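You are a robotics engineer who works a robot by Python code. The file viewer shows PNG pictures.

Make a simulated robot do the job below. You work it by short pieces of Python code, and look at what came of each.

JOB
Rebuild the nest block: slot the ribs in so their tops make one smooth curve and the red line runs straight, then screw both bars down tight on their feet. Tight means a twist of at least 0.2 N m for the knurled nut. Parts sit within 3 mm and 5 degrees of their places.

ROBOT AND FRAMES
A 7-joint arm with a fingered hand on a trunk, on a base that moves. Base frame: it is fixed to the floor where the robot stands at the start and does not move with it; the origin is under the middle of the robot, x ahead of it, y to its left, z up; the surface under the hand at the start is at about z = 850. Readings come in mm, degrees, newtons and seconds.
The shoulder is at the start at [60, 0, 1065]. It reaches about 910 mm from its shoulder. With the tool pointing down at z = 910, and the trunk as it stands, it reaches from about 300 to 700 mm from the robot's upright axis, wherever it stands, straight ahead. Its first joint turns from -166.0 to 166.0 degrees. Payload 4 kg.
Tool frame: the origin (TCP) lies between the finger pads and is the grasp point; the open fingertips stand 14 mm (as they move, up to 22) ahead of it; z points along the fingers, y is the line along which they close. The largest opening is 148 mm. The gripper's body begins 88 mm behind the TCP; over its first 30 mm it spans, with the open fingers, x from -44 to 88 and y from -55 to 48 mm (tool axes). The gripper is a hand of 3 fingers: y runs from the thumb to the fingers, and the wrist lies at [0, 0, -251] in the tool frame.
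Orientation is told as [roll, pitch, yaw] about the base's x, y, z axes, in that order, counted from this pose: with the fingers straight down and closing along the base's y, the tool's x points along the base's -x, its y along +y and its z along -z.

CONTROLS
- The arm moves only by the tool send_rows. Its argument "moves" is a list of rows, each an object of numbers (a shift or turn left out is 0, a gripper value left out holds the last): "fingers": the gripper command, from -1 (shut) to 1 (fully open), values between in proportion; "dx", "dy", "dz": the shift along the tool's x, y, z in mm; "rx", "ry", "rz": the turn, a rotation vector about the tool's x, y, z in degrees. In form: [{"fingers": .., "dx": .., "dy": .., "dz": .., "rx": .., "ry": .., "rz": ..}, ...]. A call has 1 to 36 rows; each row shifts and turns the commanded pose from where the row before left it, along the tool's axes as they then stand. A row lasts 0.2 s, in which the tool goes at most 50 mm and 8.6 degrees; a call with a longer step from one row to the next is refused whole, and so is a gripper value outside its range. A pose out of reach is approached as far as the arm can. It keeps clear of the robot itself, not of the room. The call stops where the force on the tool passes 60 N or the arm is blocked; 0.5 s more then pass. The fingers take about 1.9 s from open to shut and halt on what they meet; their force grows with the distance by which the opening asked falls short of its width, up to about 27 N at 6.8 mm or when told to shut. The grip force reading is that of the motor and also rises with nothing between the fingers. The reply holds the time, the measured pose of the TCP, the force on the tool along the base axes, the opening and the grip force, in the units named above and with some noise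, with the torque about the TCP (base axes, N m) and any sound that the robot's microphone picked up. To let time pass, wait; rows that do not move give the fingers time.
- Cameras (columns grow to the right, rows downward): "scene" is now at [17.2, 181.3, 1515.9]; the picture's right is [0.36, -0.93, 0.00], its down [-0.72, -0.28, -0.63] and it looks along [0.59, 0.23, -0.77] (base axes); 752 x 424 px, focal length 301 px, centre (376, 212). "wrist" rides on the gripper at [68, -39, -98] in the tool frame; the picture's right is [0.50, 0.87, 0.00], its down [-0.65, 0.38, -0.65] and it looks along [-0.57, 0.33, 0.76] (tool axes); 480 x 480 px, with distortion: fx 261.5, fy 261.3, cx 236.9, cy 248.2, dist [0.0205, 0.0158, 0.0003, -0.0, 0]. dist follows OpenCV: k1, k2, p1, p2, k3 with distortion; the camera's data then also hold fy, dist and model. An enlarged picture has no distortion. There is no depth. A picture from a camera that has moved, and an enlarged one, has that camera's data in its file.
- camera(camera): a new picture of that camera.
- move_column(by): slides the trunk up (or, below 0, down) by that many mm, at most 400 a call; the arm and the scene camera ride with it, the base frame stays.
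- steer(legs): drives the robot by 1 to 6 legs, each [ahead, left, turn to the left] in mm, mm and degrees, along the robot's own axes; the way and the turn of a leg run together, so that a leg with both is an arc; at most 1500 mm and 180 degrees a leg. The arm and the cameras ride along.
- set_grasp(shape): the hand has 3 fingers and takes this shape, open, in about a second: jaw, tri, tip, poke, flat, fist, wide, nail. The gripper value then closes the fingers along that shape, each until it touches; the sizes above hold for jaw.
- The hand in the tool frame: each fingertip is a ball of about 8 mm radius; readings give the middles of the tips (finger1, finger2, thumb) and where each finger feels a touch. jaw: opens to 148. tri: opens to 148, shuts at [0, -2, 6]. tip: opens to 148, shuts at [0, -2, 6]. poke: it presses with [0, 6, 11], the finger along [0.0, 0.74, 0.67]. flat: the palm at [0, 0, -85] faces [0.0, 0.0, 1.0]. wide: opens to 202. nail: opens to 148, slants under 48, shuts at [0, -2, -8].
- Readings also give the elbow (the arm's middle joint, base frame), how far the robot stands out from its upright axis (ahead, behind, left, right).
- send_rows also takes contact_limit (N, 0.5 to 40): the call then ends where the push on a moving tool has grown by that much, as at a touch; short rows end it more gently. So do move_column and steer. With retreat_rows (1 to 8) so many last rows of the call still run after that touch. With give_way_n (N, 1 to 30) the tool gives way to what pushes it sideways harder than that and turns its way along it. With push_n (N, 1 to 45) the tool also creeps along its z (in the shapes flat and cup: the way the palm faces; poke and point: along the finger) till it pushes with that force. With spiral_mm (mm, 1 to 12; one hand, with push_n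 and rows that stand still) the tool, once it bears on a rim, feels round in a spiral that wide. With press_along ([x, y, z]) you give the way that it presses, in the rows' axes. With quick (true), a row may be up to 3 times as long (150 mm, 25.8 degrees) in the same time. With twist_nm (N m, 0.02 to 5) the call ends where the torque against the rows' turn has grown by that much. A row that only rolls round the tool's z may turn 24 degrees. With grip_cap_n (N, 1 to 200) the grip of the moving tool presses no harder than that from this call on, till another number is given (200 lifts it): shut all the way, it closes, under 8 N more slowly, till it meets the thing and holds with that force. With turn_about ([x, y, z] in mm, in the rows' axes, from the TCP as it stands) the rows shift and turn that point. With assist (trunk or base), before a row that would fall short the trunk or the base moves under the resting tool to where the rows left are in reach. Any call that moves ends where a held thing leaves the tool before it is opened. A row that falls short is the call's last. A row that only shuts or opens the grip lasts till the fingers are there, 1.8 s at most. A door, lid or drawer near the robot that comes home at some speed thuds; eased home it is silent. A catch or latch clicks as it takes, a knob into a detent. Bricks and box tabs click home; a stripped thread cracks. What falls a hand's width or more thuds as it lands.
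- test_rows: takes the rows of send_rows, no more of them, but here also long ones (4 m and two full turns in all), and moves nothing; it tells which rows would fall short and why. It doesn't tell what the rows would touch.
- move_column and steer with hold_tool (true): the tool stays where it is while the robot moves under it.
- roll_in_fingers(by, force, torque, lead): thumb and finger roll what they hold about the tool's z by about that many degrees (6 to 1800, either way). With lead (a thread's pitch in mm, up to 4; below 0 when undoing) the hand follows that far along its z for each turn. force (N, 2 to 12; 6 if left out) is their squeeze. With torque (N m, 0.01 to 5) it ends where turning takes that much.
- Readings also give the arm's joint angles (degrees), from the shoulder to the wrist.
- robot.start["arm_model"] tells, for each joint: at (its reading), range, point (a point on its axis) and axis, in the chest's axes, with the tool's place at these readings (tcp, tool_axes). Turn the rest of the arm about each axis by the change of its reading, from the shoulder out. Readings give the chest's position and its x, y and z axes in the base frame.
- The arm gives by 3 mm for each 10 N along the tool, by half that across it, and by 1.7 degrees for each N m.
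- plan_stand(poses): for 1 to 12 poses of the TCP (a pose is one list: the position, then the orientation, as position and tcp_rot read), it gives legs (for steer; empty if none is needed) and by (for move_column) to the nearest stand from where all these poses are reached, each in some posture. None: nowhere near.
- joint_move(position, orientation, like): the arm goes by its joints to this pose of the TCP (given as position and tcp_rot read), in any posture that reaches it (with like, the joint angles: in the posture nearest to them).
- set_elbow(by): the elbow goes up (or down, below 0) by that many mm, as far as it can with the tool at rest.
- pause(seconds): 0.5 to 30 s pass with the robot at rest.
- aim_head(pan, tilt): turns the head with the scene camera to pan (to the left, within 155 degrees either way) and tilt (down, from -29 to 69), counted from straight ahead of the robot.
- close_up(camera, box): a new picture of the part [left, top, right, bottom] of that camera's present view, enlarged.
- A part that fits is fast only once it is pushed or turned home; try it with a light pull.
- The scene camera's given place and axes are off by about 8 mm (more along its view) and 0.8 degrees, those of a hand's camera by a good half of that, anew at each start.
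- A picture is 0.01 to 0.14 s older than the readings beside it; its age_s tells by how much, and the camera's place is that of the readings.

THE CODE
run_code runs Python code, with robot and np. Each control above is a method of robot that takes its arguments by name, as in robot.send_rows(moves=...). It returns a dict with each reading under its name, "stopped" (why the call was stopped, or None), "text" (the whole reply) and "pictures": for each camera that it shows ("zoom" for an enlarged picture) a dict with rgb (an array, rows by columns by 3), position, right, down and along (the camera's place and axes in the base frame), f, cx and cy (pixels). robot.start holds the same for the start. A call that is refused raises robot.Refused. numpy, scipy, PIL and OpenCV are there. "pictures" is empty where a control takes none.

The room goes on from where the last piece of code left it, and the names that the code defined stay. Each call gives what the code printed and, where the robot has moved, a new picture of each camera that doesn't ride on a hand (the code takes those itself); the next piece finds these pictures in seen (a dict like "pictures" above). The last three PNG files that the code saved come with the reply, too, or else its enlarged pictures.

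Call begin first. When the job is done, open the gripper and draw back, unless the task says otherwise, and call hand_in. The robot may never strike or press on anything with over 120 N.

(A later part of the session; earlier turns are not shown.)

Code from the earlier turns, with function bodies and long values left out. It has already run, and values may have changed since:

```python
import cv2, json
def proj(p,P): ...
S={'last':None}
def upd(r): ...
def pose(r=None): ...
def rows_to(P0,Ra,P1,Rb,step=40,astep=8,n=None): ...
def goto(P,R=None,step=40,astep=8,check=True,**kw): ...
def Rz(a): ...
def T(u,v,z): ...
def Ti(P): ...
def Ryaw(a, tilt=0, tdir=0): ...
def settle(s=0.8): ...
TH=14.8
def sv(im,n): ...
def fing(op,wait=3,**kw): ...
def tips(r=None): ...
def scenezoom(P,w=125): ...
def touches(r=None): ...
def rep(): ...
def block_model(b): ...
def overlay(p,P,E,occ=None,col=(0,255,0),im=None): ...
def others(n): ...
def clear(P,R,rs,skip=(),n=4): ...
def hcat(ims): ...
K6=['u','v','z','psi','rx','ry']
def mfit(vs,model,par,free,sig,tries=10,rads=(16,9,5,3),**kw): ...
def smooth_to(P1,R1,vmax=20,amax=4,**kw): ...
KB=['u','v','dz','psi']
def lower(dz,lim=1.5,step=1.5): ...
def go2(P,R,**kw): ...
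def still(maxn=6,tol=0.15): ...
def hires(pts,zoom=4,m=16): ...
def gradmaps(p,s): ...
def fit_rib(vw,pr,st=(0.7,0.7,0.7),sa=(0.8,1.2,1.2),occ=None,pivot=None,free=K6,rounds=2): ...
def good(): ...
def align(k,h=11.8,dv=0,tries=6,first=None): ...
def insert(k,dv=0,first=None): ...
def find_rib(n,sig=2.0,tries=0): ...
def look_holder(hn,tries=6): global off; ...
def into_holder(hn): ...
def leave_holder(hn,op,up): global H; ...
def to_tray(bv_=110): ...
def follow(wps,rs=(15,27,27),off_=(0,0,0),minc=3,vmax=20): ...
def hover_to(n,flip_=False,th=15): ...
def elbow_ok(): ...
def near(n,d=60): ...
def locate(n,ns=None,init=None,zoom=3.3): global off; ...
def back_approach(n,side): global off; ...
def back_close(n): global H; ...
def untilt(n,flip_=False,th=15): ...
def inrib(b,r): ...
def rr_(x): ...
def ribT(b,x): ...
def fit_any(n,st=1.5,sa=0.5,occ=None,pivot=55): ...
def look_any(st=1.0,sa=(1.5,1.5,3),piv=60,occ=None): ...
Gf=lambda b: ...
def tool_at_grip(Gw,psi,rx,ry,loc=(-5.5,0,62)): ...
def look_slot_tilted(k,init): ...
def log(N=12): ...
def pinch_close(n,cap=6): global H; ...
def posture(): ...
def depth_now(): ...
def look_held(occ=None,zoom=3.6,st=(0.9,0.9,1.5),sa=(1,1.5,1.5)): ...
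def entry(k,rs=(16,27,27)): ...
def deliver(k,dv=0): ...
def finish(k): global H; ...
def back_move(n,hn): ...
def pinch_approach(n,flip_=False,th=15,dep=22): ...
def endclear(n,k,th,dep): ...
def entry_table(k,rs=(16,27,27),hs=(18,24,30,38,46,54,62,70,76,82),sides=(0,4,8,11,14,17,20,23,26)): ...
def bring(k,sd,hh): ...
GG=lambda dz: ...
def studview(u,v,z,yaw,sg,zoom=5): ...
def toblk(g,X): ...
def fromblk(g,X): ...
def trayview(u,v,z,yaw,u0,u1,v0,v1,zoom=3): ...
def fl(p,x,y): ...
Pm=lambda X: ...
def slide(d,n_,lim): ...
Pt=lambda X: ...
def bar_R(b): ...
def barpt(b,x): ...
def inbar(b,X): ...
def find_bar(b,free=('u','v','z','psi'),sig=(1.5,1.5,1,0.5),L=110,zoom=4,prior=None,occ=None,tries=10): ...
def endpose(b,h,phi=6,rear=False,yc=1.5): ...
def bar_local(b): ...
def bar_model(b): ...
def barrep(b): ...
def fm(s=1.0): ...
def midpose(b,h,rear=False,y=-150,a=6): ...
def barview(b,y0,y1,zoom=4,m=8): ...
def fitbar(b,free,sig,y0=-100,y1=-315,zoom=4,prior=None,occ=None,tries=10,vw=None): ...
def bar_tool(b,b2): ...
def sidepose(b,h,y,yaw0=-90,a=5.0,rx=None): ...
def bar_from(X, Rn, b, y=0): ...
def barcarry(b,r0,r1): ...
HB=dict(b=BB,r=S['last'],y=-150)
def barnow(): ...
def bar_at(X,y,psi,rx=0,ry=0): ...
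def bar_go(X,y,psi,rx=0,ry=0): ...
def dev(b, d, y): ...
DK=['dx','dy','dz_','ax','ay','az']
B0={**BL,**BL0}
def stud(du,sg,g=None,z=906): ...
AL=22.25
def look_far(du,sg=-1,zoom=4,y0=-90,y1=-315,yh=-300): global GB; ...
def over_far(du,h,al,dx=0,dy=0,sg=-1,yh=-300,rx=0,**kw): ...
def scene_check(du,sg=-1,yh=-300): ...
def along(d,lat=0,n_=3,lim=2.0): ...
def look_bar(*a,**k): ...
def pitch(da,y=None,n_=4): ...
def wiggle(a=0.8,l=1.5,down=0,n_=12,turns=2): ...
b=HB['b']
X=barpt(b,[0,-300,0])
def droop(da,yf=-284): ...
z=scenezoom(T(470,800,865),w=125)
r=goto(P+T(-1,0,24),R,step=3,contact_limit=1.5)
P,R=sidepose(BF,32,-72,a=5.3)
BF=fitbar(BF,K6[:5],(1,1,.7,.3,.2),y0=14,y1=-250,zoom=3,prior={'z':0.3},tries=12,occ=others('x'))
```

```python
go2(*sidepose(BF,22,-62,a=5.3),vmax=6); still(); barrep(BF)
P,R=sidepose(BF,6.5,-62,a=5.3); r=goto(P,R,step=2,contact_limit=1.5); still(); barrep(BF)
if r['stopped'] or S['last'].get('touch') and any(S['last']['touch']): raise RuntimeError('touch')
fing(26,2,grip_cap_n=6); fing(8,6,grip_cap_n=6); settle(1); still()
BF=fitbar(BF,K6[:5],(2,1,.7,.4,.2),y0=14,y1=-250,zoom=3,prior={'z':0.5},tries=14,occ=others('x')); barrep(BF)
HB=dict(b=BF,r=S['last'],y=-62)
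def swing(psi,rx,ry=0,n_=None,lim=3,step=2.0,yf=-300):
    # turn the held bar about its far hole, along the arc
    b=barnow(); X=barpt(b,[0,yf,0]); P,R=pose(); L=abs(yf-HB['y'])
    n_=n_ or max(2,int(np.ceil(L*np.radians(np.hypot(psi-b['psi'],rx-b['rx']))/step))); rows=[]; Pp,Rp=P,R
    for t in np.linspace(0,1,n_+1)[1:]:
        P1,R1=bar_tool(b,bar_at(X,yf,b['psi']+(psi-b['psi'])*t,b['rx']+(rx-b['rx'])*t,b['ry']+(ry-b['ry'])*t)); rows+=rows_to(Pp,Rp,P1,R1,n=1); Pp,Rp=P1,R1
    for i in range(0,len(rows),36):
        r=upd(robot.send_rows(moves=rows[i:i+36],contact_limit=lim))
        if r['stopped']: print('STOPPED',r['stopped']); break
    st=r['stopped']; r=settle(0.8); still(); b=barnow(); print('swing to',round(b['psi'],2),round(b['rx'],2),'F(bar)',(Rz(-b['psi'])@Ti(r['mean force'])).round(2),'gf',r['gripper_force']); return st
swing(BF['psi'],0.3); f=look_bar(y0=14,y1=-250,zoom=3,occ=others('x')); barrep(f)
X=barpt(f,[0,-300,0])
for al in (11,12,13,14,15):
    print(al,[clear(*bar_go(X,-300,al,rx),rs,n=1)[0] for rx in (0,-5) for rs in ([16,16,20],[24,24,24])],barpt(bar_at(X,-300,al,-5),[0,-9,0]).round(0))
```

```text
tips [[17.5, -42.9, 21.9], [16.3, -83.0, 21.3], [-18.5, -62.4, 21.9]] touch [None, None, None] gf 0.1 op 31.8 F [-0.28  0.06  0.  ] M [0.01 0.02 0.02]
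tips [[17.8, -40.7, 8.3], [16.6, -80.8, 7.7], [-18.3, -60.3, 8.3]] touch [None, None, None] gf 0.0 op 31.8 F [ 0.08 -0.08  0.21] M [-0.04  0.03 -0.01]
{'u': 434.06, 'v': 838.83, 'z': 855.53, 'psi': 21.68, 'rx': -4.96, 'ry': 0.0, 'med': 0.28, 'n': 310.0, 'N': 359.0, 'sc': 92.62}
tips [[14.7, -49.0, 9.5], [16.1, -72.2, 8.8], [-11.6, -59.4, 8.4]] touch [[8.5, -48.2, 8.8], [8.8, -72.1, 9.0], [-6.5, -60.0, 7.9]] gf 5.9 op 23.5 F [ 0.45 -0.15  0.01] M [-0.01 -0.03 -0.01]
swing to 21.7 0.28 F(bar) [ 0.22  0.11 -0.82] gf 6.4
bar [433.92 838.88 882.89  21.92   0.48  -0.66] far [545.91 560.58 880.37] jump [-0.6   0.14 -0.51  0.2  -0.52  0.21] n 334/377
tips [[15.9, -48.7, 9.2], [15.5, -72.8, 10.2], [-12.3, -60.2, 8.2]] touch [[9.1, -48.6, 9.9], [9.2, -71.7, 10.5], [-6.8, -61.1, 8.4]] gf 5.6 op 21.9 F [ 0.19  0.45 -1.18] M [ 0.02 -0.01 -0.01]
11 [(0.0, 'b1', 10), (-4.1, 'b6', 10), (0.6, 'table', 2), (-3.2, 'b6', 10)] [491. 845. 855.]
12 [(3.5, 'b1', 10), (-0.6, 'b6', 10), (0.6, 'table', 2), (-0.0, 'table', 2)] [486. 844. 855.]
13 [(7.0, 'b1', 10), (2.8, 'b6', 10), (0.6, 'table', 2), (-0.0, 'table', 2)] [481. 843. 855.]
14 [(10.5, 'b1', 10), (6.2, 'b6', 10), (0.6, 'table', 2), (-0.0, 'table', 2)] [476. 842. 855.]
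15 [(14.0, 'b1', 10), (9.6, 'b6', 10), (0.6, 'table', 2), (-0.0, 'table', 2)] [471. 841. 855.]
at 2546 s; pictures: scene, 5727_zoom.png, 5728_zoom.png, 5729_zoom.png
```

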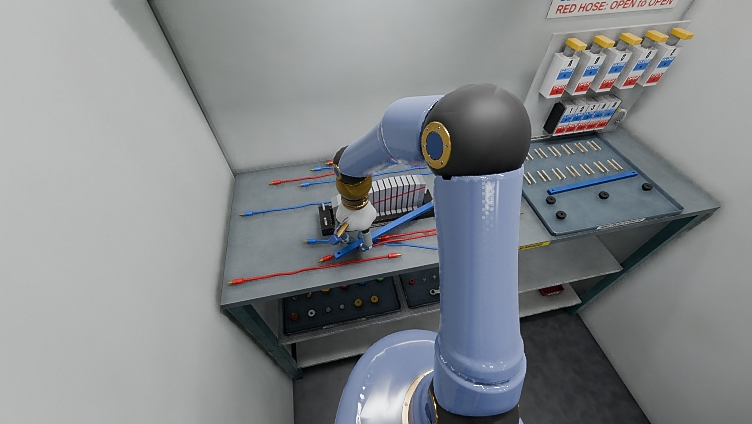

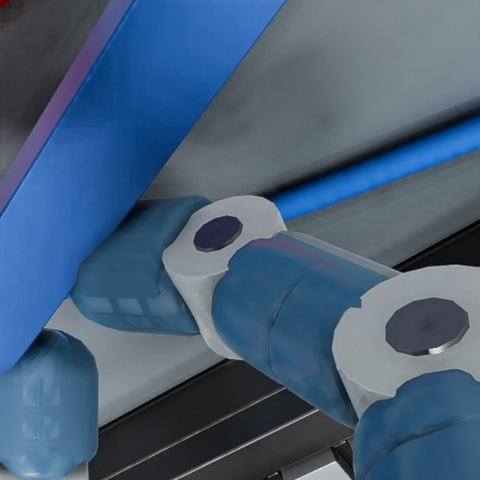

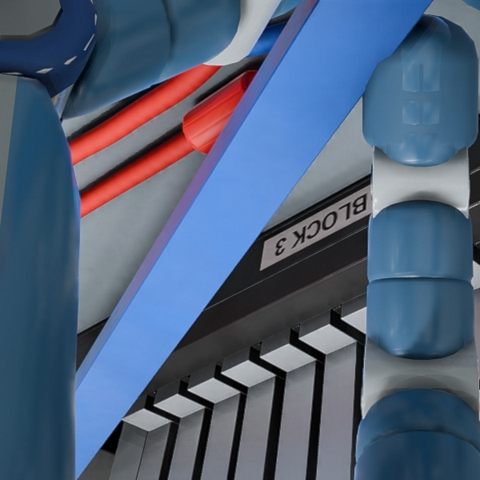

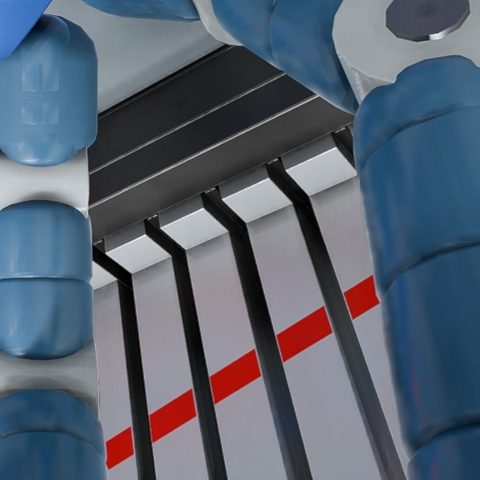

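```python
swing(13.8,0.3); f=look_bar(y0=14,y1=-250,zoom=3,occ=others('x')); print(clear(*pose(),[16,16,20],n=1))
F=droop(-1.3); F=droop(-1.2)
for i in range(6):
    F=droop(-0.9 if i<2 else -0.6,yf=-200)
    if F[2]>-0.25: break
f=look_bar(y0=14,y1=-250,zoom=3,occ=others('x')); barrep(f); z=scenezoom(T(500,715,870),w=150); sv(z['rgb'],'b'); sv(S['im'],'a')
```

```text
swing to 13.94 0.23 F(bar) [-0.02 -0.06 -1.14] gf 6.4
bar [473.56 852.14 881.58  13.7    0.38  -0.21] far [544.59 560.68 879.58] jump [ 0.05 -0.05 -0.24  0.15 -0.03 -0.24] n 322/368
[(10.8, 'b1', 10)]
rx -0.79 F [ 0.14 -0.22 -0.77] M [ 0.   -0.03 -0.01] [[494.0, 807.5, 886.3], [499.9, 783.9, 886.0], [481.3, 792.2, 884.8]]
rx -2.39 F [-0.23  0.16 -0.92] M [0.   0.01 0.01] [[495.8, 808.6, 881.1], [501.3, 785.1, 881.8], [483.6, 792.5, 879.6]]
rx -2.95 F [ 0.09 -0.26 -1.17] M [ 0.03 -0.04  0.04] [[494.9, 807.7, 880.5], [499.8, 784.8, 880.6], [482.1, 793.2, 879.0]]
STOPPED stopped in row 4: the force on the tool changed by as much as was asked; the commanded pose now lies on the row's line, as far along as the tool got
rx -4.23 F [ 0.46 -2.92 -0.22] M [0.03 0.   0.02] [[493.9, 808.6, 876.6], [499.6, 784.2, 877.3], [481.3, 792.8, 875.5]]
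bar [473.09 852.1  864.03  13.87  -3.41  -1.31] far [544.9  561.37 881.9 ] jump [-0.04 -0.4  -0.05  0.81 -1.08  0.18] n 345/392
tips [[16.0, -48.2, 9.0], [15.5, -72.8, 9.4], [-12.3, -59.7, 8.7]] touch [[10.0, -47.9, 9.5], [9.6, -72.9, 8.8], [-6.1, -60.1, 8.0]] gf 5.9 op 21.7 F [ 0.41 -2.62 -0.45] M [-0.01  0.01 -0.02]
at 2563 s; pictures: scene, b.png, a.png
```

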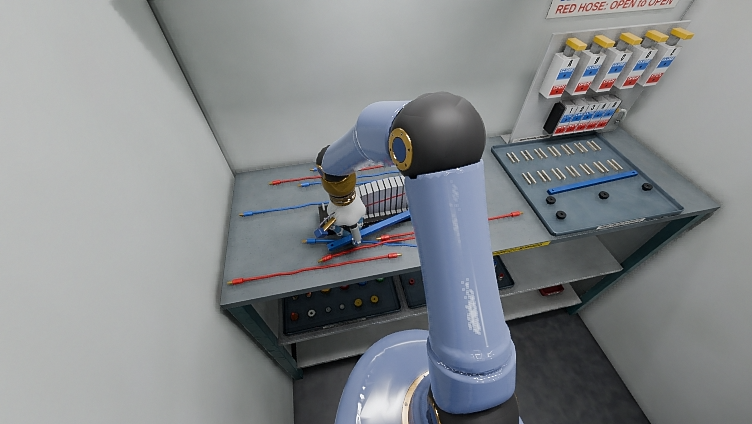

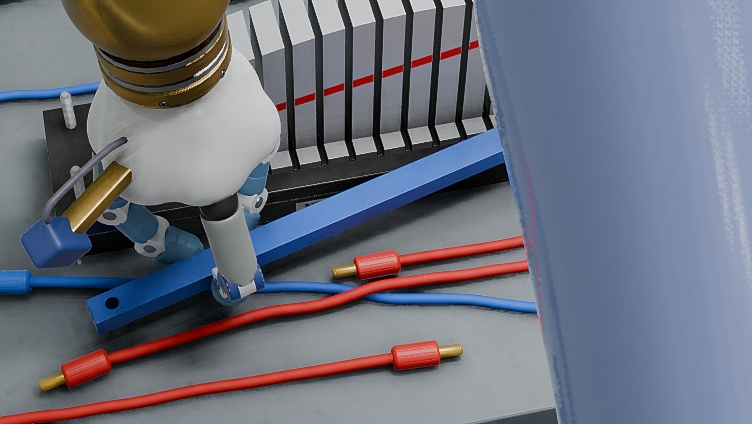

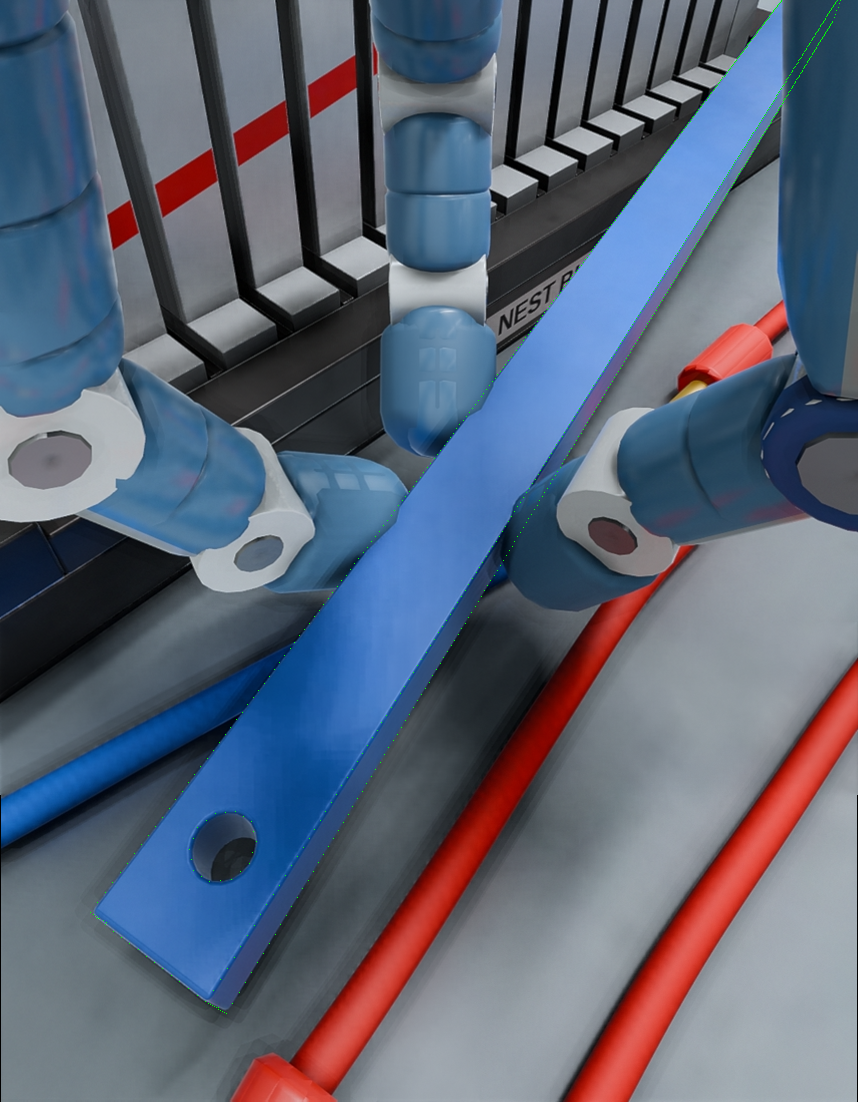

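```python
along(1.3,lim=5); F=Ti(settle(0.8)['mean force']); print(F)
for i in range(6):
    if F[2]>-0.15 and abs(F[1])<1.5: break
    lower(1.5,lim=1.5,step=0.75); F=Ti(settle(0.8)['mean force']); print(F)
    if F[1]<-1.2: along(0.7,lim=5); F=Ti(settle(0.8)['mean force']); print(F)
still(); f=look_bar(y0=14,y1=-250,zoom=3,occ=others('x')); barrep(f)
fing(32,4); still(); rep(); P,R=pose(); r=goto(P+T(-1,0,22),R,step=3,contact_limit=1.5); still()
BF=fitbar({**f,'ry':0},K6[:5],(1,1,1.5,.3,.5),y0=14,y1=-250,zoom=3,prior={'v':0.5},tries=20,occ=others('x')); sv(S['im'],'a')
```

```text
moved [ 1.48 -0.48 -0.27] None
[ 0.03  0.25 -0.82]
lowered 1.8 stop None F [ 0.01 -0.21 -0.95]
[ 0.28  0.2  -1.15]
lowered 0.3 stop None F [ 0.07  0.33 -0.67]
[-0.04 -0.51 -0.34]
lowered 2.1 stop None F [ 0.5  -0.78  0.3 ]
[ 0.56 -0.85 -0.12]
bar [473.29 850.81 858.44  13.72  -4.98  -0.79] far [544.16 560.46 884.47] jump [ 0.07  0.2  -0.01 -1.71  0.37 -0.13] n 331/370
tips [[15.8, -48.4, 9.5], [16.1, -71.4, 9.2], [-12.4, -60.0, 8.7]] touch [[9.9, -48.0, 9.4], [9.4, -71.9, 8.8], [-5.2, -60.1, 8.5]] gf 5.9 op 21.7 F [ 0.23 -0.42 -0.28] M [-0.05 -0.03  0.02]
31.8 gf 0.1 F [ 0.  -0.2 -0.1] tips [[503.7, 818.1, 871.3], [512.2, 779.2, 873.7], [472.7, 790.8, 873.0]] touch [None, None, None]
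{'u': 471.22, 'v': 850.16, 'z': 859.66, 'psi': 14.08, 'rx': -5.07, 'ry': 0.0, 'med': 0.51, 'n': 275.0, 'N': 397.0, 'sc': 84.24}
at 2578 s; pictures: scene, a.png
```

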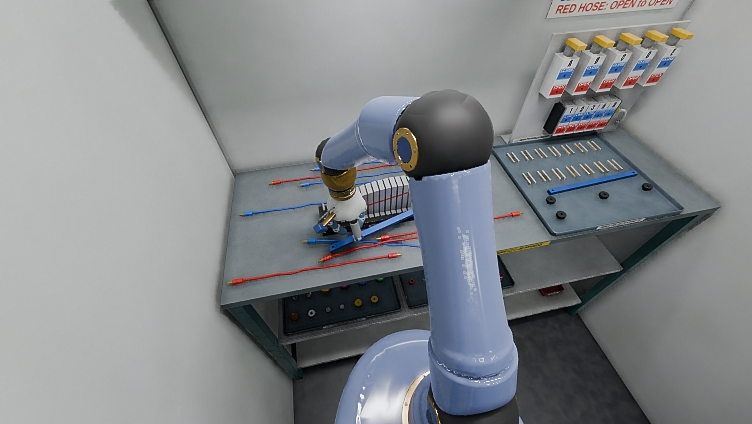

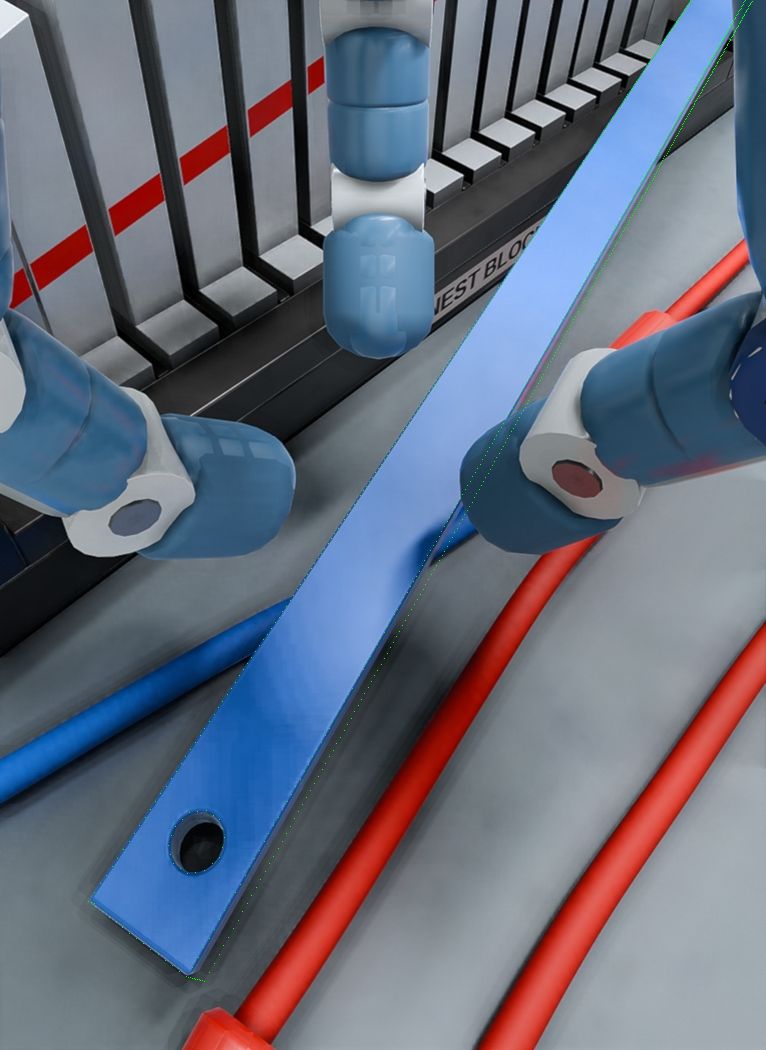

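```python
P,R=pose(); smooth_to(P+T(-10,45,12),R)
Pp,Rp=sidepose({**BF,'ry':0},40,-8,yaw0=-150,a=5.3,rx=0); print(clear(Pp,Rp,[24]*3,n=2)); go2(Pp,Rp,vmax=10,amax=6); still(); print(S['last']['joint angles'])
BF=fitbar({**BF,'ry':-4},K6,(1,1,1,.3,.3,2),y0=14,y1=-200,zoom=3.3,prior={'z':0.3,'ry':0.1},tries=24,occ=others('x')); barrep(BF); sv(S['im'],'a')
```

```text
[(24.2, 'endL', 0), (28.2, 'blkL', 2)]
[-16.2, 25.7, 5.9, 108.4, -3.1, 46.3, 68.2]
{'u': 472.12, 'v': 860.99, 'z': 877.39, 'psi': 12.83, 'rx': 2.26, 'ry': 8.98, 'med': 0.09, 'n': 295.0, 'N': 319.0, 'sc': 77.97}
tips [[11.5, -15.2, 24.3], [-22.6, -35.3, 19.1], [-23.6, 5.8, 18.0]] touch [None, None, None] gf 0.1 op 31.8 F [0.1  0.02 0.05] M [-0.02 -0.04 -0.02]
at 2584 s; pictures: scene, a.png
```

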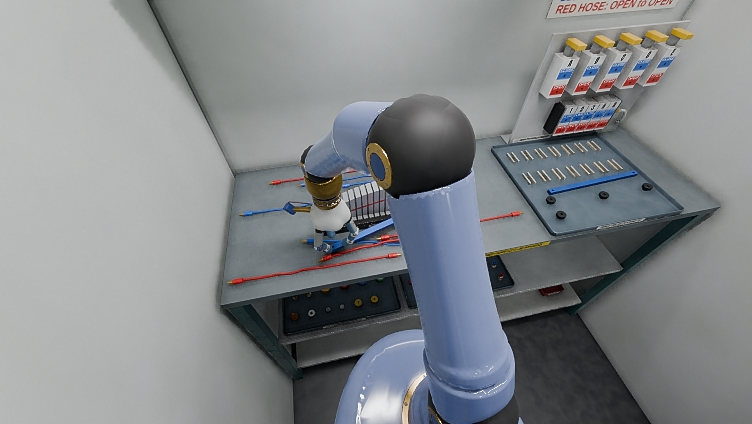

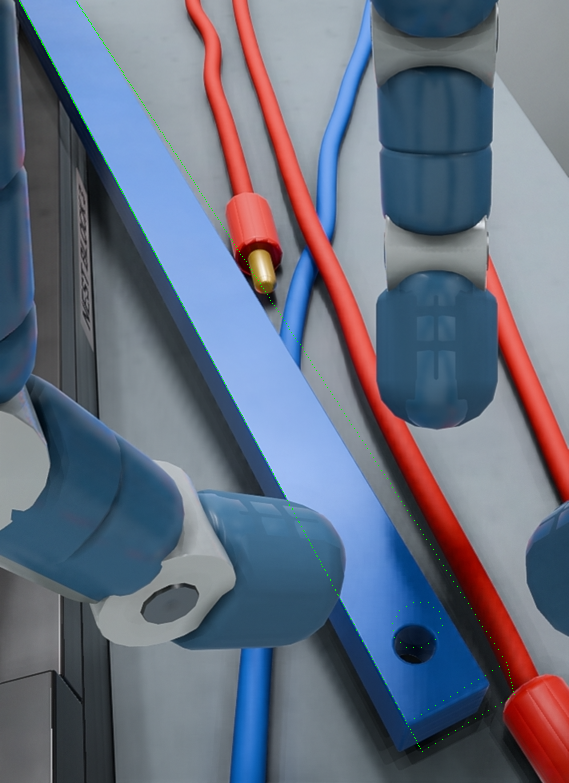

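```python
def fit_piv(vw,b,du,tries=24,sig=(1,1,1,.5,.3,2),occ=None,prior=None):
    X=barpt(b,[0,-300,0]); s0=stud(du,-1); p0=dict(fu=s0[0],fv=s0[1]-0.5,fz=X[2],psi=b['psi'],rx=b['rx'],ry=b['ry'])
    def un(p): bb={**b,'psi':p['psi'],'rx':p['rx'],'ry':p['ry']}; return bar_from([p['fu'],p['fv'],p['fz']],bar_R(bb),bb,-300)
    p=mfit([vw],lambda p: bar_model(un(p)),p0,list(p0),sig,rads=(16,9,5,2.5),ds=2,prior=prior or dict(fu=1.0,fv=1.5,fz=0.7,ry=0.3,rx=1.5),occ=others('x') if occ is None else occ,tries=tries)
    f=un(p); print('bar',np.array([f[k] for k in K6]),'far',barpt(f,[0,-300,0]),'n %d/%d sc %.1f'%(p['n'],p['N'],p['sc'])); S['im']=overlay(vw,*bar_model(f),occ=others('x'))[::-1,::-1]; return f
BF=fit_piv(S['vw'],{**BF,'u':471.2,'v':850.2,'z':859,'psi':14.08,'rx':-5.07,'ry':-4},-27); barrep(BF); sv(S['im'],'a')
```

```text
bar [474.69 852.25 855.92  13.95  -5.2   -7.77] far [546.73 562.3  883.11] n 337/375 sc 94.1
tips [[20.0, -11.1, 39.9], [-14.8, -30.4, 42.2], [-14.6, 10.5, 46.7]] touch [None, None, None] gf 0.1 op 31.8 F [0.1  0.02 0.05] M [-0.02 -0.04 -0.02]
at 2584 s; pictures: a.png
```

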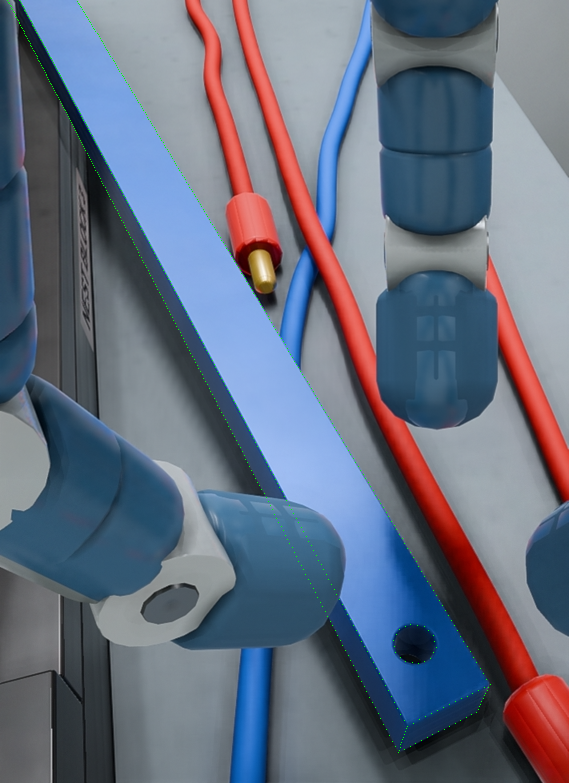

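```python
def endgrip(b,h,yaw0,y=-11,a=5.3):
    X=barpt(b,[0,y,6]); X=X+Rz(b['psi'])@np.array([a if yaw0==-90 else -a,0,h-6]); R=Ryaw(b['psi']+yaw0); return T(*X)-R@np.array([0,0,6.]),R
fing(29,3); go2(*endgrip(BF,24,-150),vmax=6); still(); BF=fit_piv(barview(BF,14,-200,3.3),BF,-27,tries=12); barrep(BF)
r=goto(*endgrip(BF,8,-150),step=1.5,contact_limit=1.5); still(); BF=fit_piv(barview(BF,14,-200,3.3),BF,-27,tries=12); barrep(BF); rep(); sv(hcat([S['im'],S['wp']['rgb'][::-1,::-1]]),'a')
```

```text
bar [474.43 851.58 857.38  13.88  -5.14  -7.92] far [546.13 561.51 884.24] n 327/356 sc 92.5
tips [[20.1, -13.4, 19.7], [-14.5, -31.6, 24.4], [-13.5, 5.5, 26.0]] touch [None, None, None] gf 0.1 op 29.6 F [ 0.33 -0.19  0.35] M [ 0.02 -0.01  0.  ]
STOPPED stopped in row 10: the force on the tool changed by as much as was asked; the commanded pose now lies on the row's line, as far along as the tool got
bar [474.19 851.7  857.03  13.87  -5.39  -7.89] far [545.76 561.73 885.19] n 305/346 sc 88.9
tips [[17.7, -10.8, 7.1], [-16.8, -29.3, 11.7], [-15.6, 8.3, 13.8]] touch [None, None, None] gf 0.1 op 30.6 F [-0.24  0.01 -0.14] M [0. 0. 0.]
30.6 gf 0.1 F [-0.2  0.  -0.1] tips [[492.6, 846.1, 867.5], [463.3, 819.9, 869.0], [455.1, 856.6, 867.8]] touch [None, None, None]
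at 2592 s; pictures: scene, a.png
```

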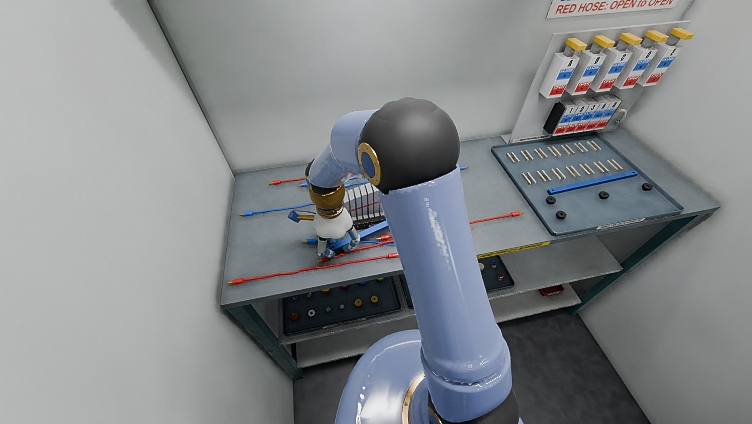

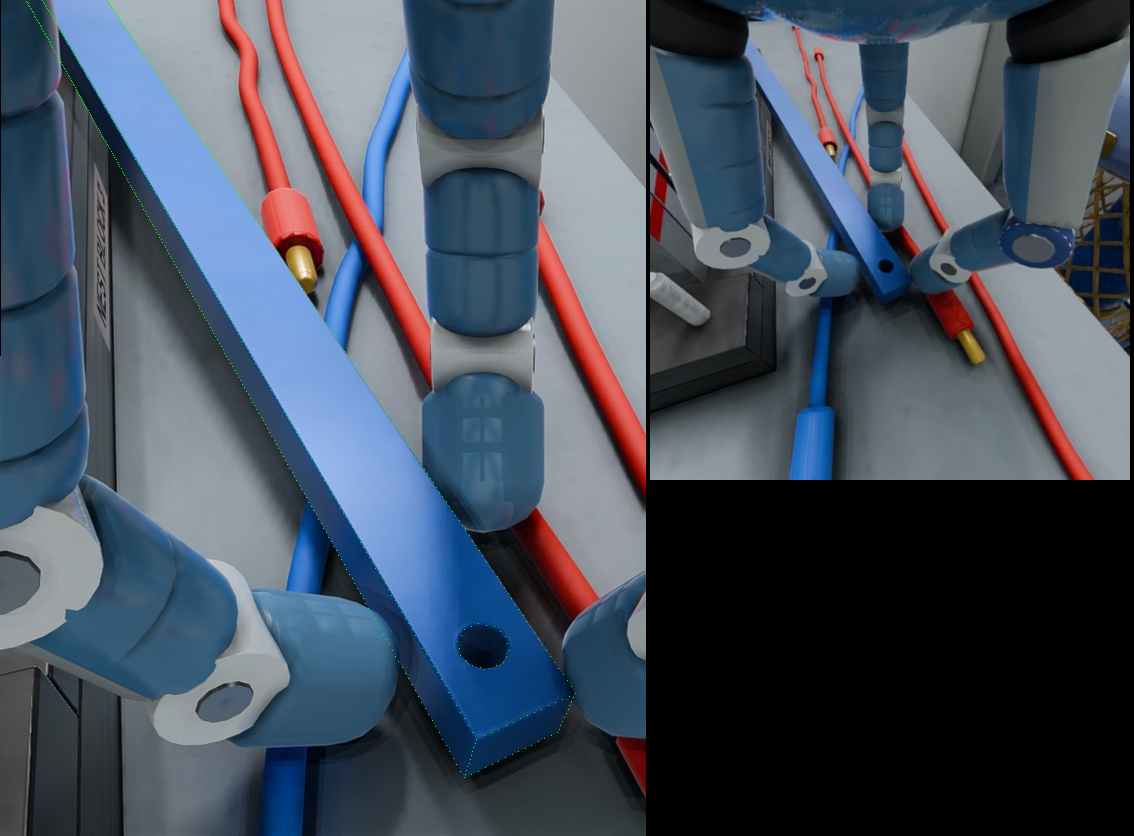

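```python
fing(26,2,grip_cap_n=6); fing(8,6,grip_cap_n=6); settle(1); still(); BF=fit_piv(barview(BF,14,-200,3.3),{**BF,'ry':-3},-27,tries=16); barrep(BF)
HB=dict(b=BF,r=S['last'],y=-11)
swing(BF['psi'],-3.8,BF['ry'],step=1.0); BF=fit_piv(barview(barnow(),14,-200,3.3),barnow(),-27,tries=16); barrep(BF); HB.update(b=BF,r=S['last']); sv(S['im'],'a')
```

```text
bar [474.77 851.22 855.25  13.77  -5.87  -7.86] far [545.82 561.37 885.91] n 279/311 sc 84.8
tips [[14.3, -11.1, 10.0], [-13.9, -23.8, 13.9], [-12.9, 3.1, 16.4]] touch [[8.3, -10.8, 9.3], [-8.5, -23.1, 13.9], [-7.4, 3.0, 13.4]] gf 6.0 op 22.3 F [-0.08  0.51 -0.01] M [ 0.    0.   -0.03]
swing to 13.83 -4.16 F(bar) [ 0.13  0.69 -0.93] gf 5.9
bar [474.29 851.28 864.67  14.09  -3.97  -8.04] far [547.17 561.01 885.42] n 279/307 sc 84.5
tips [[14.5, -11.4, 10.9], [-13.6, -21.8, 14.9], [-12.6, 3.0, 17.2]] touch [[8.7, -10.8, 10.3], [-6.5, -20.6, 13.6], [-7.1, 2.9, 13.8]] gf 6.2 op 20.9 F [ 0.1   0.41 -0.48] M [0.01 0.02 0.05]
at 2600 s; pictures: scene, a.png
```

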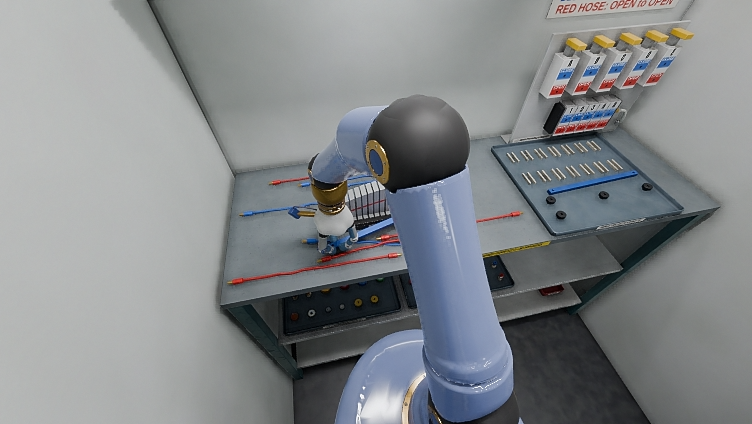

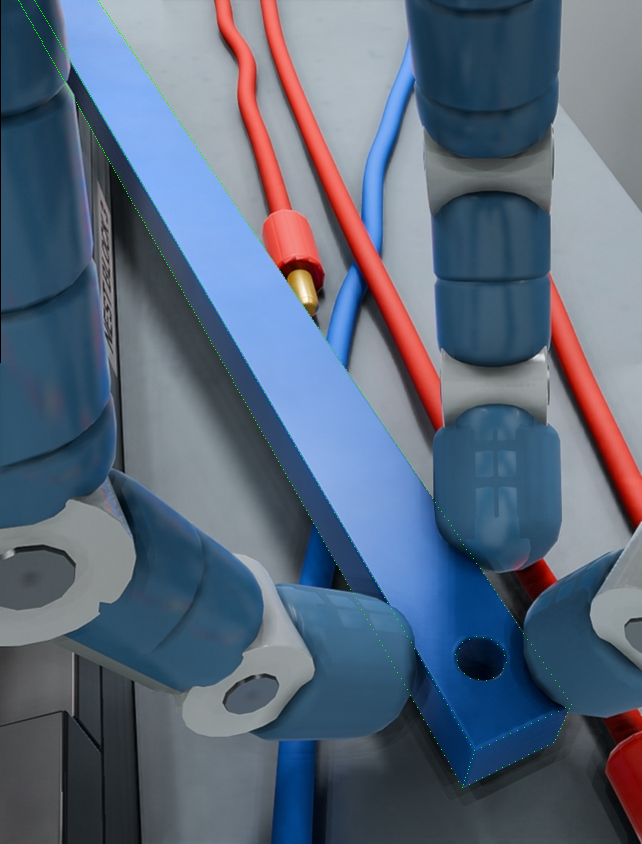

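```python
swing(BF['psi'],-2.3,BF['ry'],step=1.0,yf=-220); swing(11.7,-2.0,BF['ry'],step=1.0)
BF=fit_piv(barview(barnow(),14,-200,3.3),barnow(),-27,tries=16); barrep(BF); HB.update(b=BF,r=S['last']); sv(S['im'],'a')
```

```text
swing to 14.24 -2.15 F(bar) [-0.04  0.51 -0.92] gf 5.7
swing to 11.8 -1.72 F(bar) [-0.17  0.5  -0.85] gf 5.9
bar [486.1  855.   871.84  11.29  -1.95  -7.47] far [544.81 560.98 882.06] n 257/287 sc 81.2
tips [[14.6, -11.7, 11.3], [-12.9, -20.9, 15.3], [-12.7, 2.4, 17.5]] touch [[8.4, -10.5, 10.9], [-6.7, -20.8, 14.0], [-7.1, 2.7, 14.4]] gf 6.0 op 20.5 F [ 0.05  0.53 -0.75] M [ 0.    0.05 -0.01]
at 2607 s; pictures: scene, a.png
```

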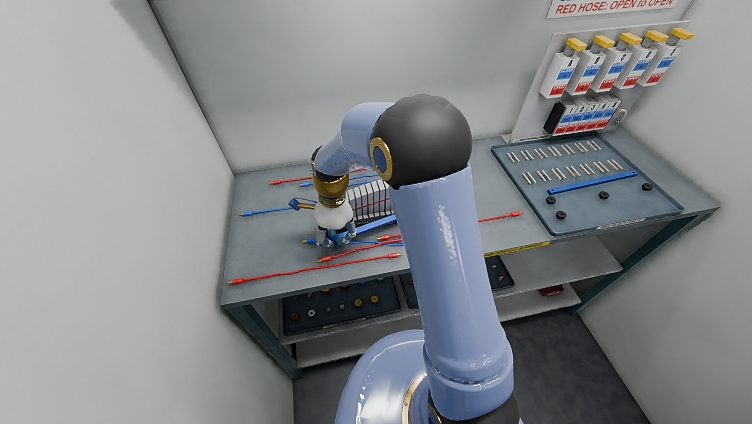

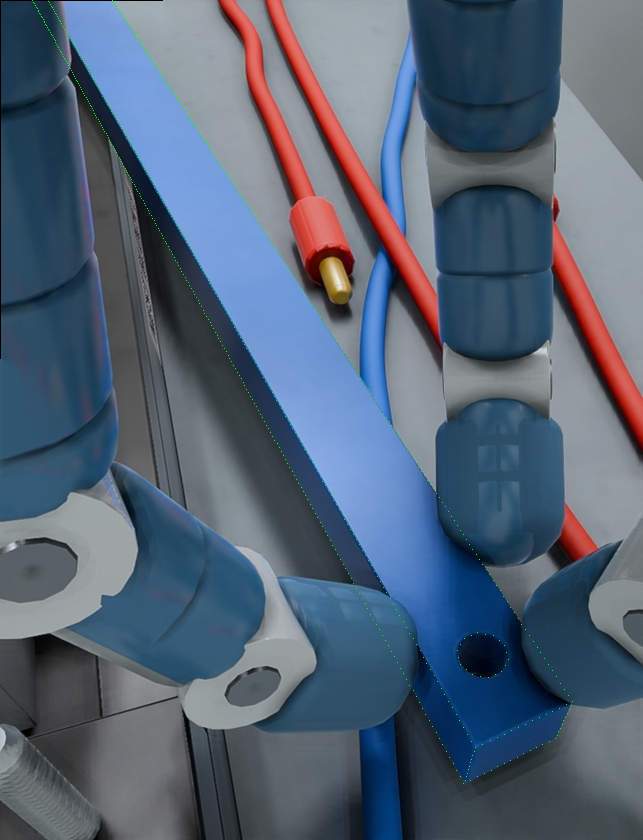

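```python
for i in range(9):
    lower(2.0,lim=2,step=0.7); r=settle(1.0); F=Rz(-11.3)@Ti(r['mean force']); print(F.round(2),Ti(tips()).round(1)[:,2])
    if F[2]>-0.12 and i>=1: break
    if F[1]<-1.2: along(0.7,lim=5)
still(); b=barnow(); X=barpt(b,[0,-11,0]); b=bar_at(X,-11,11.3,np.degrees(np.arctan2(X[2]-876.5,170)),b['ry'])
BF=fit_piv(barview(b,14,-200,3.3),b,-27,tries=16); barrep(BF)
fing(29,4); still(); BF=fit_piv(barview(BF,14,-200,3.3),BF,-27,tries=20,sig=(1,1,1.5,.5,.6,2),prior=dict(fu=1.0,fv=1.5,fz=0.4,ry=0.3,rx=0.6)); barrep(BF); rep(); sv(S['im'],'a')
```

```text
lowered 3.2 stop None F [-0.22 -0.37 -0.82]
[-0.13 -0.08 -0.57] [882.2 882.8 884.2]
lowered 1.4 stop None F [-0.42  0.18 -0.9 ]
[ 0.22 -0.13 -0.67] [880.8 881.4 883.7]
lowered 0.9 stop None F [-0.    0.26  0.68]
[-0.36  0.21  0.2 ] [879.9 880.5 882.8]
bar [488.38 854.38 865.82  11.27  -3.01  -8.03] far [546.91 560.57 881.55] n 255/290 sc 80.9
tips [[14.8, -11.4, 11.4], [-12.7, -20.7, 15.3], [-12.3, 1.6, 18.7]] touch [[9.4, -11.0, 10.5], [-7.1, -22.0, 14.2], [-7.9, 1.9, 13.6]] gf 5.5 op 20.8 F [-0.25 -0.04  0.19] M [0.   0.01 0.03]
bar [488.14 854.61 866.18  11.29  -2.89  -7.84] far [546.78 560.79 881.28] n 288/325 sc 86.9
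tips [[17.7, -11.1, 10.5], [-15.7, -31.8, 11.6], [-15.9, 8.1, 17.5]] touch [None, None, None] gf 0.0 op 28.3 F [-0.22  0.04 -0.2 ] M [-0.01  0.01  0.  ]
28.3 gf 0.0 F [-0.2  0.  -0.2] tips [[506.0, 847.6, 879.6], [477.5, 820.6, 877.1], [468.6, 859.8, 880.9]] touch [None, None, None]
at 2618 s; pictures: scene, a.png
```

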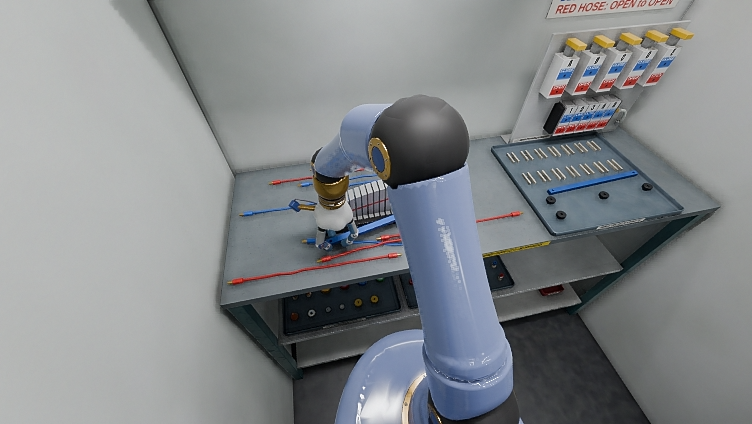

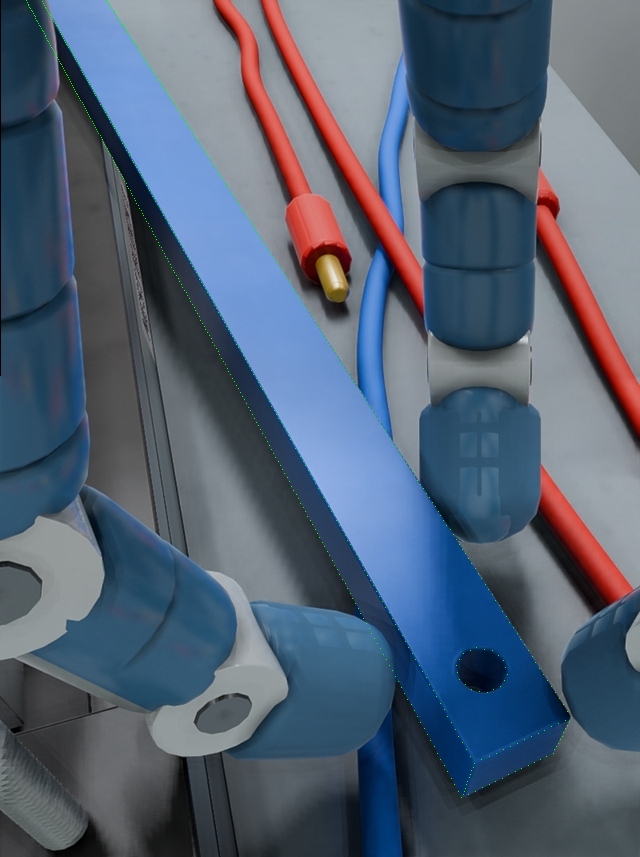

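```python
def endgrip2(b,h,yaw0,y=-11,a=5.3):
    X=barpt(b,[a if yaw0==-90 else -a,y,h]); R=Rz(TH)@bar_R(b)@Rz(-TH)@Ryaw(yaw0); return T(*X)-R@np.array([0,0,6.]),R
fing(34,3); smooth_to(*endgrip2(BF,16,-150,a=5.8),vmax=3,amax=2); still(); BF=fit_piv(barview(BF,14,-200,3.3),BF,-27,tries=10); barrep(BF)
P,R=endgrip2(BF,4.5,-150,a=5.8); print(clear(P,R,[25]*3,n=2))
r=goto(P,R,step=1.5,contact_limit=1.5); still(); BF=fit_piv(barview(BF,14,-200,3.3),BF,-27,tries=10); barrep(BF)
if not r['stopped']:
    fing(26,2,grip_cap_n=6); fing(8,6,grip_cap_n=6); settle(1); still(); BF=fit_piv(barview(BF,14,-200,3.3),BF,-27,tries=16); barrep(BF); HB=dict(b=BF,r=S['last'],y=-11)
sv(S['im'],'a')
```

```text
bar [487.66 854.51 865.21  11.27  -3.12  -7.88] far [546.23 560.73 881.52] n 356/417 sc 96.2
tips [[16.8, -13.6, 16.1], [-20.5, -35.2, 16.4], [-20.3, 7.7, 16.7]] touch [None, None, None] gf 0.0 op 32.8 F [ 0.27 -0.13 -0.09] M [ 0.01  0.01 -0.01]
[(0.2, 'blkL', 2), (1.2, 'table', 22)]
bar [486.36 852.96 863.59  11.3   -2.63   6.04] far [545.07 559.09 877.35] n 321/361 sc 90.0
tips [[20.9, -10.3, 10.7], [-15.3, -32.1, 2.3], [-15.4, 10.9, 2.4]] touch [None, None, None] gf 0.0 op 32.8 F [-0.01  0.29  0.02] M [ 0.04 -0.02 -0.03]
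bar [489.68 854.66 865.07  11.17  -3.04  -6.82] far [547.7  560.76 880.97] n 296/369 sc 88.6
tips [[15.0, -11.3, 3.7], [-14.3, -21.0, 4.2], [-13.2, 1.6, 3.7]] touch [[8.7, -11.1, 3.8], [-7.0, -21.2, 5.2], [-8.1, 1.9, 4.0]] gf 3.9 op 16.1 F [-0.5   0.22 -0.16] M [ 0.04 -0.   -0.02]
at 2630 s; pictures: scene, a.png
```

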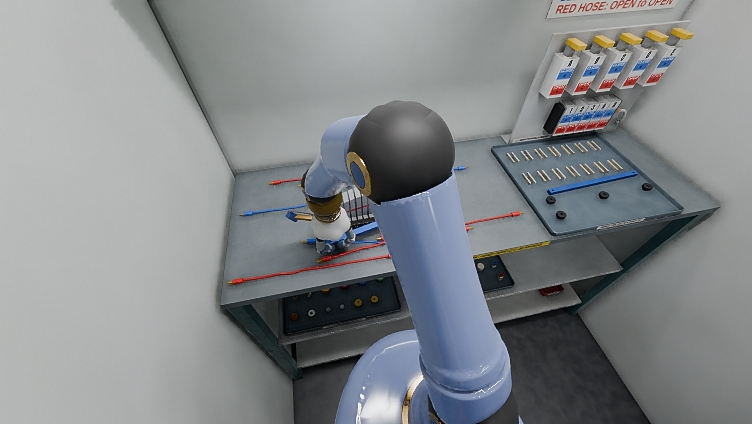

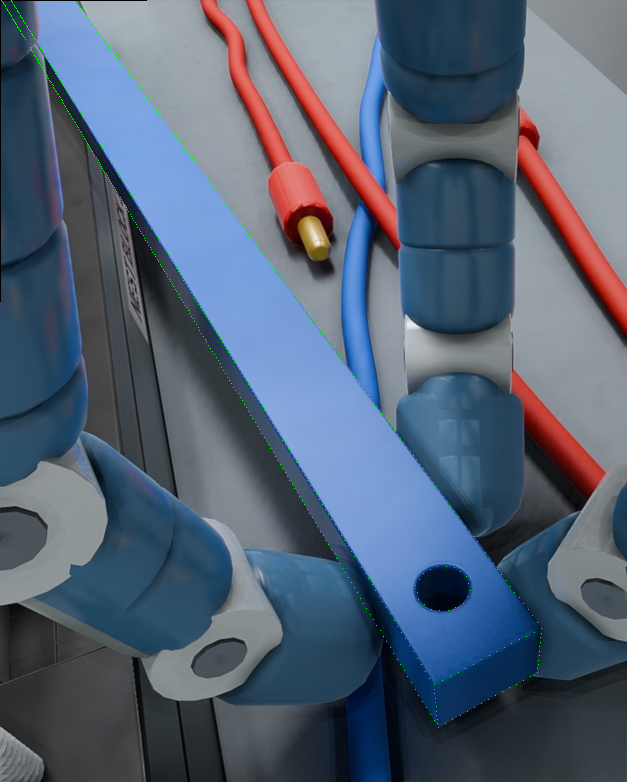

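```python
fing(2,4,grip_cap_n=6); settle(1); still(); rep(); HB.update(r=S['last'])
def look_piv(du,**k):
    b=barnow(); f=fit_piv(barview(b,14,-200,3.3),b,du,**k); HB.update(b=f,r=S['last']); barrep(f); return f
swing(11.2,-1,-5,step=1.0); swing(11.2,1.5,0,step=1.0); f=look_piv(-27,tries=16)
swing(f['psi'],4.0,0,step=1.2); swing(f['psi'],5.6,0,step=1.0); f=look_piv(-27,tries=16); sv(S['im'],'a')
```

```text
16.1 gf 4.1 F [-0.3  0.4 -0.4] tips [[506.0, 846.7, 871.1], [479.3, 831.4, 868.7], [476.1, 853.7, 867.0]] touch [[500.0, 845.8, 869.8], [485.3, 832.3, 871.0], [482.8, 854.3, 868.1]]
swing to 11.33 -1.29 F(bar) [ 0.14 -0.1  -0.68] gf 4.4
swing to 11.36 1.77 F(bar) [-0.21 -0.13 -1.03] gf 6.5
bar [487.72 854.48 889.23  10.79   1.85  11.56] far [543.87 559.94 879.56] n 325/351 sc 90.5
tips [[14.2, -10.4, 8.9], [-13.0, -19.6, 5.4], [-11.7, 1.9, 4.2]] touch [[8.9, -9.5, 7.9], [-6.8, -19.3, 6.9], [-6.6, 2.4, 5.2]] gf 5.9 op 17.1 F [ 0.11  0.27 -1.19] M [-0.02 -0.04  0.01]
swing to 10.71 3.97 F(bar) [-0.17  0.83 -0.97] gf 6.4
swing to 10.44 5.53 F(bar) [ 0.29  2.19 -0.56] gf 6.4
bar [488.31 854.94 912.79  11.19   5.68  -6.23] far [546.23 562.09 883.1 ] n 333/370 sc 96.1
tips [[13.1, -10.7, 4.0], [-14.0, -20.0, 5.7], [-13.2, 0.0, 3.3]] touch [[7.9, -11.6, 4.4], [-7.6, -19.0, 4.9], [-8.1, -0.5, 3.8]] gf 5.9 op 17.1 F [-0.46  2.23 -0.93] M [0.03 0.01 0.06]
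at 2648 s; pictures: scene, a.png
```

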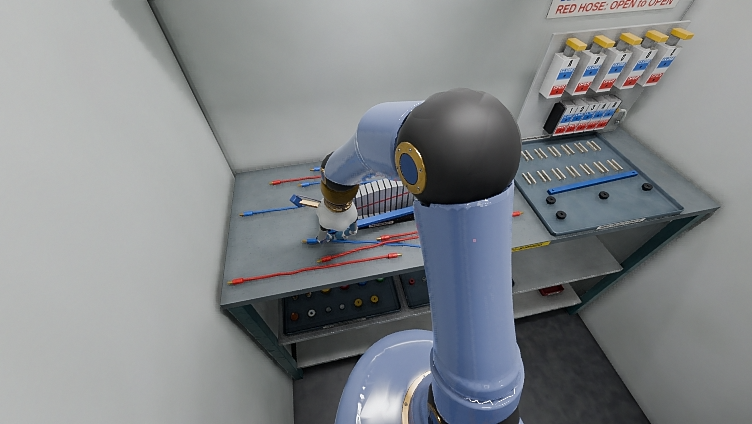

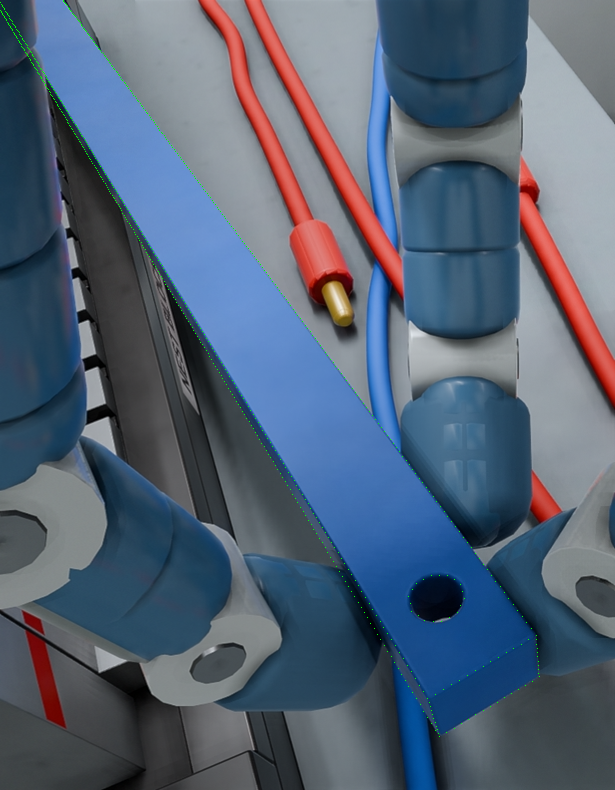

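```python
def look_near(du,tries=14,zoom=4):
    global GB
    still(); b=barnow(); X=barpt(b,[0,0,0]); F0=stud(du,-1,z=HB.get('fz',880.5)); d=X-F0
    b=bar_at(X,0,np.degrees(np.arctan2(-d[0],d[1])),np.degrees(np.arctan2(d[2],np.hypot(d[0],d[1]))),0)
    ex=[T(*fromblk(B0,[a,c_,z_])) for a in (-44,44) for c_ in (110,166) for z_ in (872,900)]
    vw=hires([T(*barpt(b,[x,y,z])) for x in (-14,14) for y in (14,-120) for z in (0,12)]+ex,zoom=zoom,m=6); S['vw']=vw
    y=HB['y']; p=mfit([vw],lambda d: bar_model(dev(b,d,y)),{k:0. for k in DK},DK,(.5,.5,.4,.2,.3,.2),rads=(12,7,4,2.5),ds=2,prior={'dz_':0.8,'ay':1.2,'ax':2,'az':1},occ=others('x'),tries=tries); f=dev(b,p,y); HB.update(b=f,r=S['last'])
    oc=others('x')+bar_model(f)[0]; g=mfit([vw],block_model,B0,KB,[1,1.2,.5,.1],occ=oc,prior={'dz':1.0,'psi':8},ds=2.5,tries=10,rads=(10,6,4,2.5)); GB=g
    e=barpt(f,[0,0,0])-stud(du,1,g); print('bar',np.array([f[k] for k in K6]),'n %d/%d'%(p['n'],p['N']),'blk',np.array([g[k_] for k_ in KB]),'n %d/%d'%(g['n'],g['N']),'| hole-stud',e,'F',Ti(S['last']['mean force']).round(2))
    im=overlay(vw,*block_model(g),occ=oc,col=(255,0,255)); im=overlay(vw,*bar_model(f),im=im,occ=others('x'))
    for zz in (906,879.3): q=proj(vw,T(*stud(du,1,g,zz))); cv2.drawMarker(im,(int(q[0]),int(q[1])),(255,0,0),0,9,1)
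    S['im']=im[::-1,::-1]; return e
HB['b']=bar_at(barpt(f,[0,0,12])-np.array([0,-1.2,12]),0,f['psi'],f['rx'],0)
along(-0.8,lim=6); print(Ti(settle()['mean force']))
swing(4.5,5.6,0,step=1.5); e=look_near(-27); print(clear(*pose(),[20,13,13],n=2)); sv(S['im'],'a')
```

```text
moved [ 0.08  1.61 -1.82] None
[ 0.11  0.22 -0.73]
swing to 4.82 5.68 F(bar) [ 0.02  0.63 -1.09] gf 5.6
bar [522.29 859.22 909.88   4.37   5.68  -0.04] n 267/290 blk [571.53 712.34   0.19   0.85] n 140/239 | hole-stud [-20.02  -2.41   3.69] F [ 0.05  1.18 -1.03]
[(-1.2, 'endL', 1), (14.4, 'f5', 1)]
at 2658 s; pictures: scene, a.png
```

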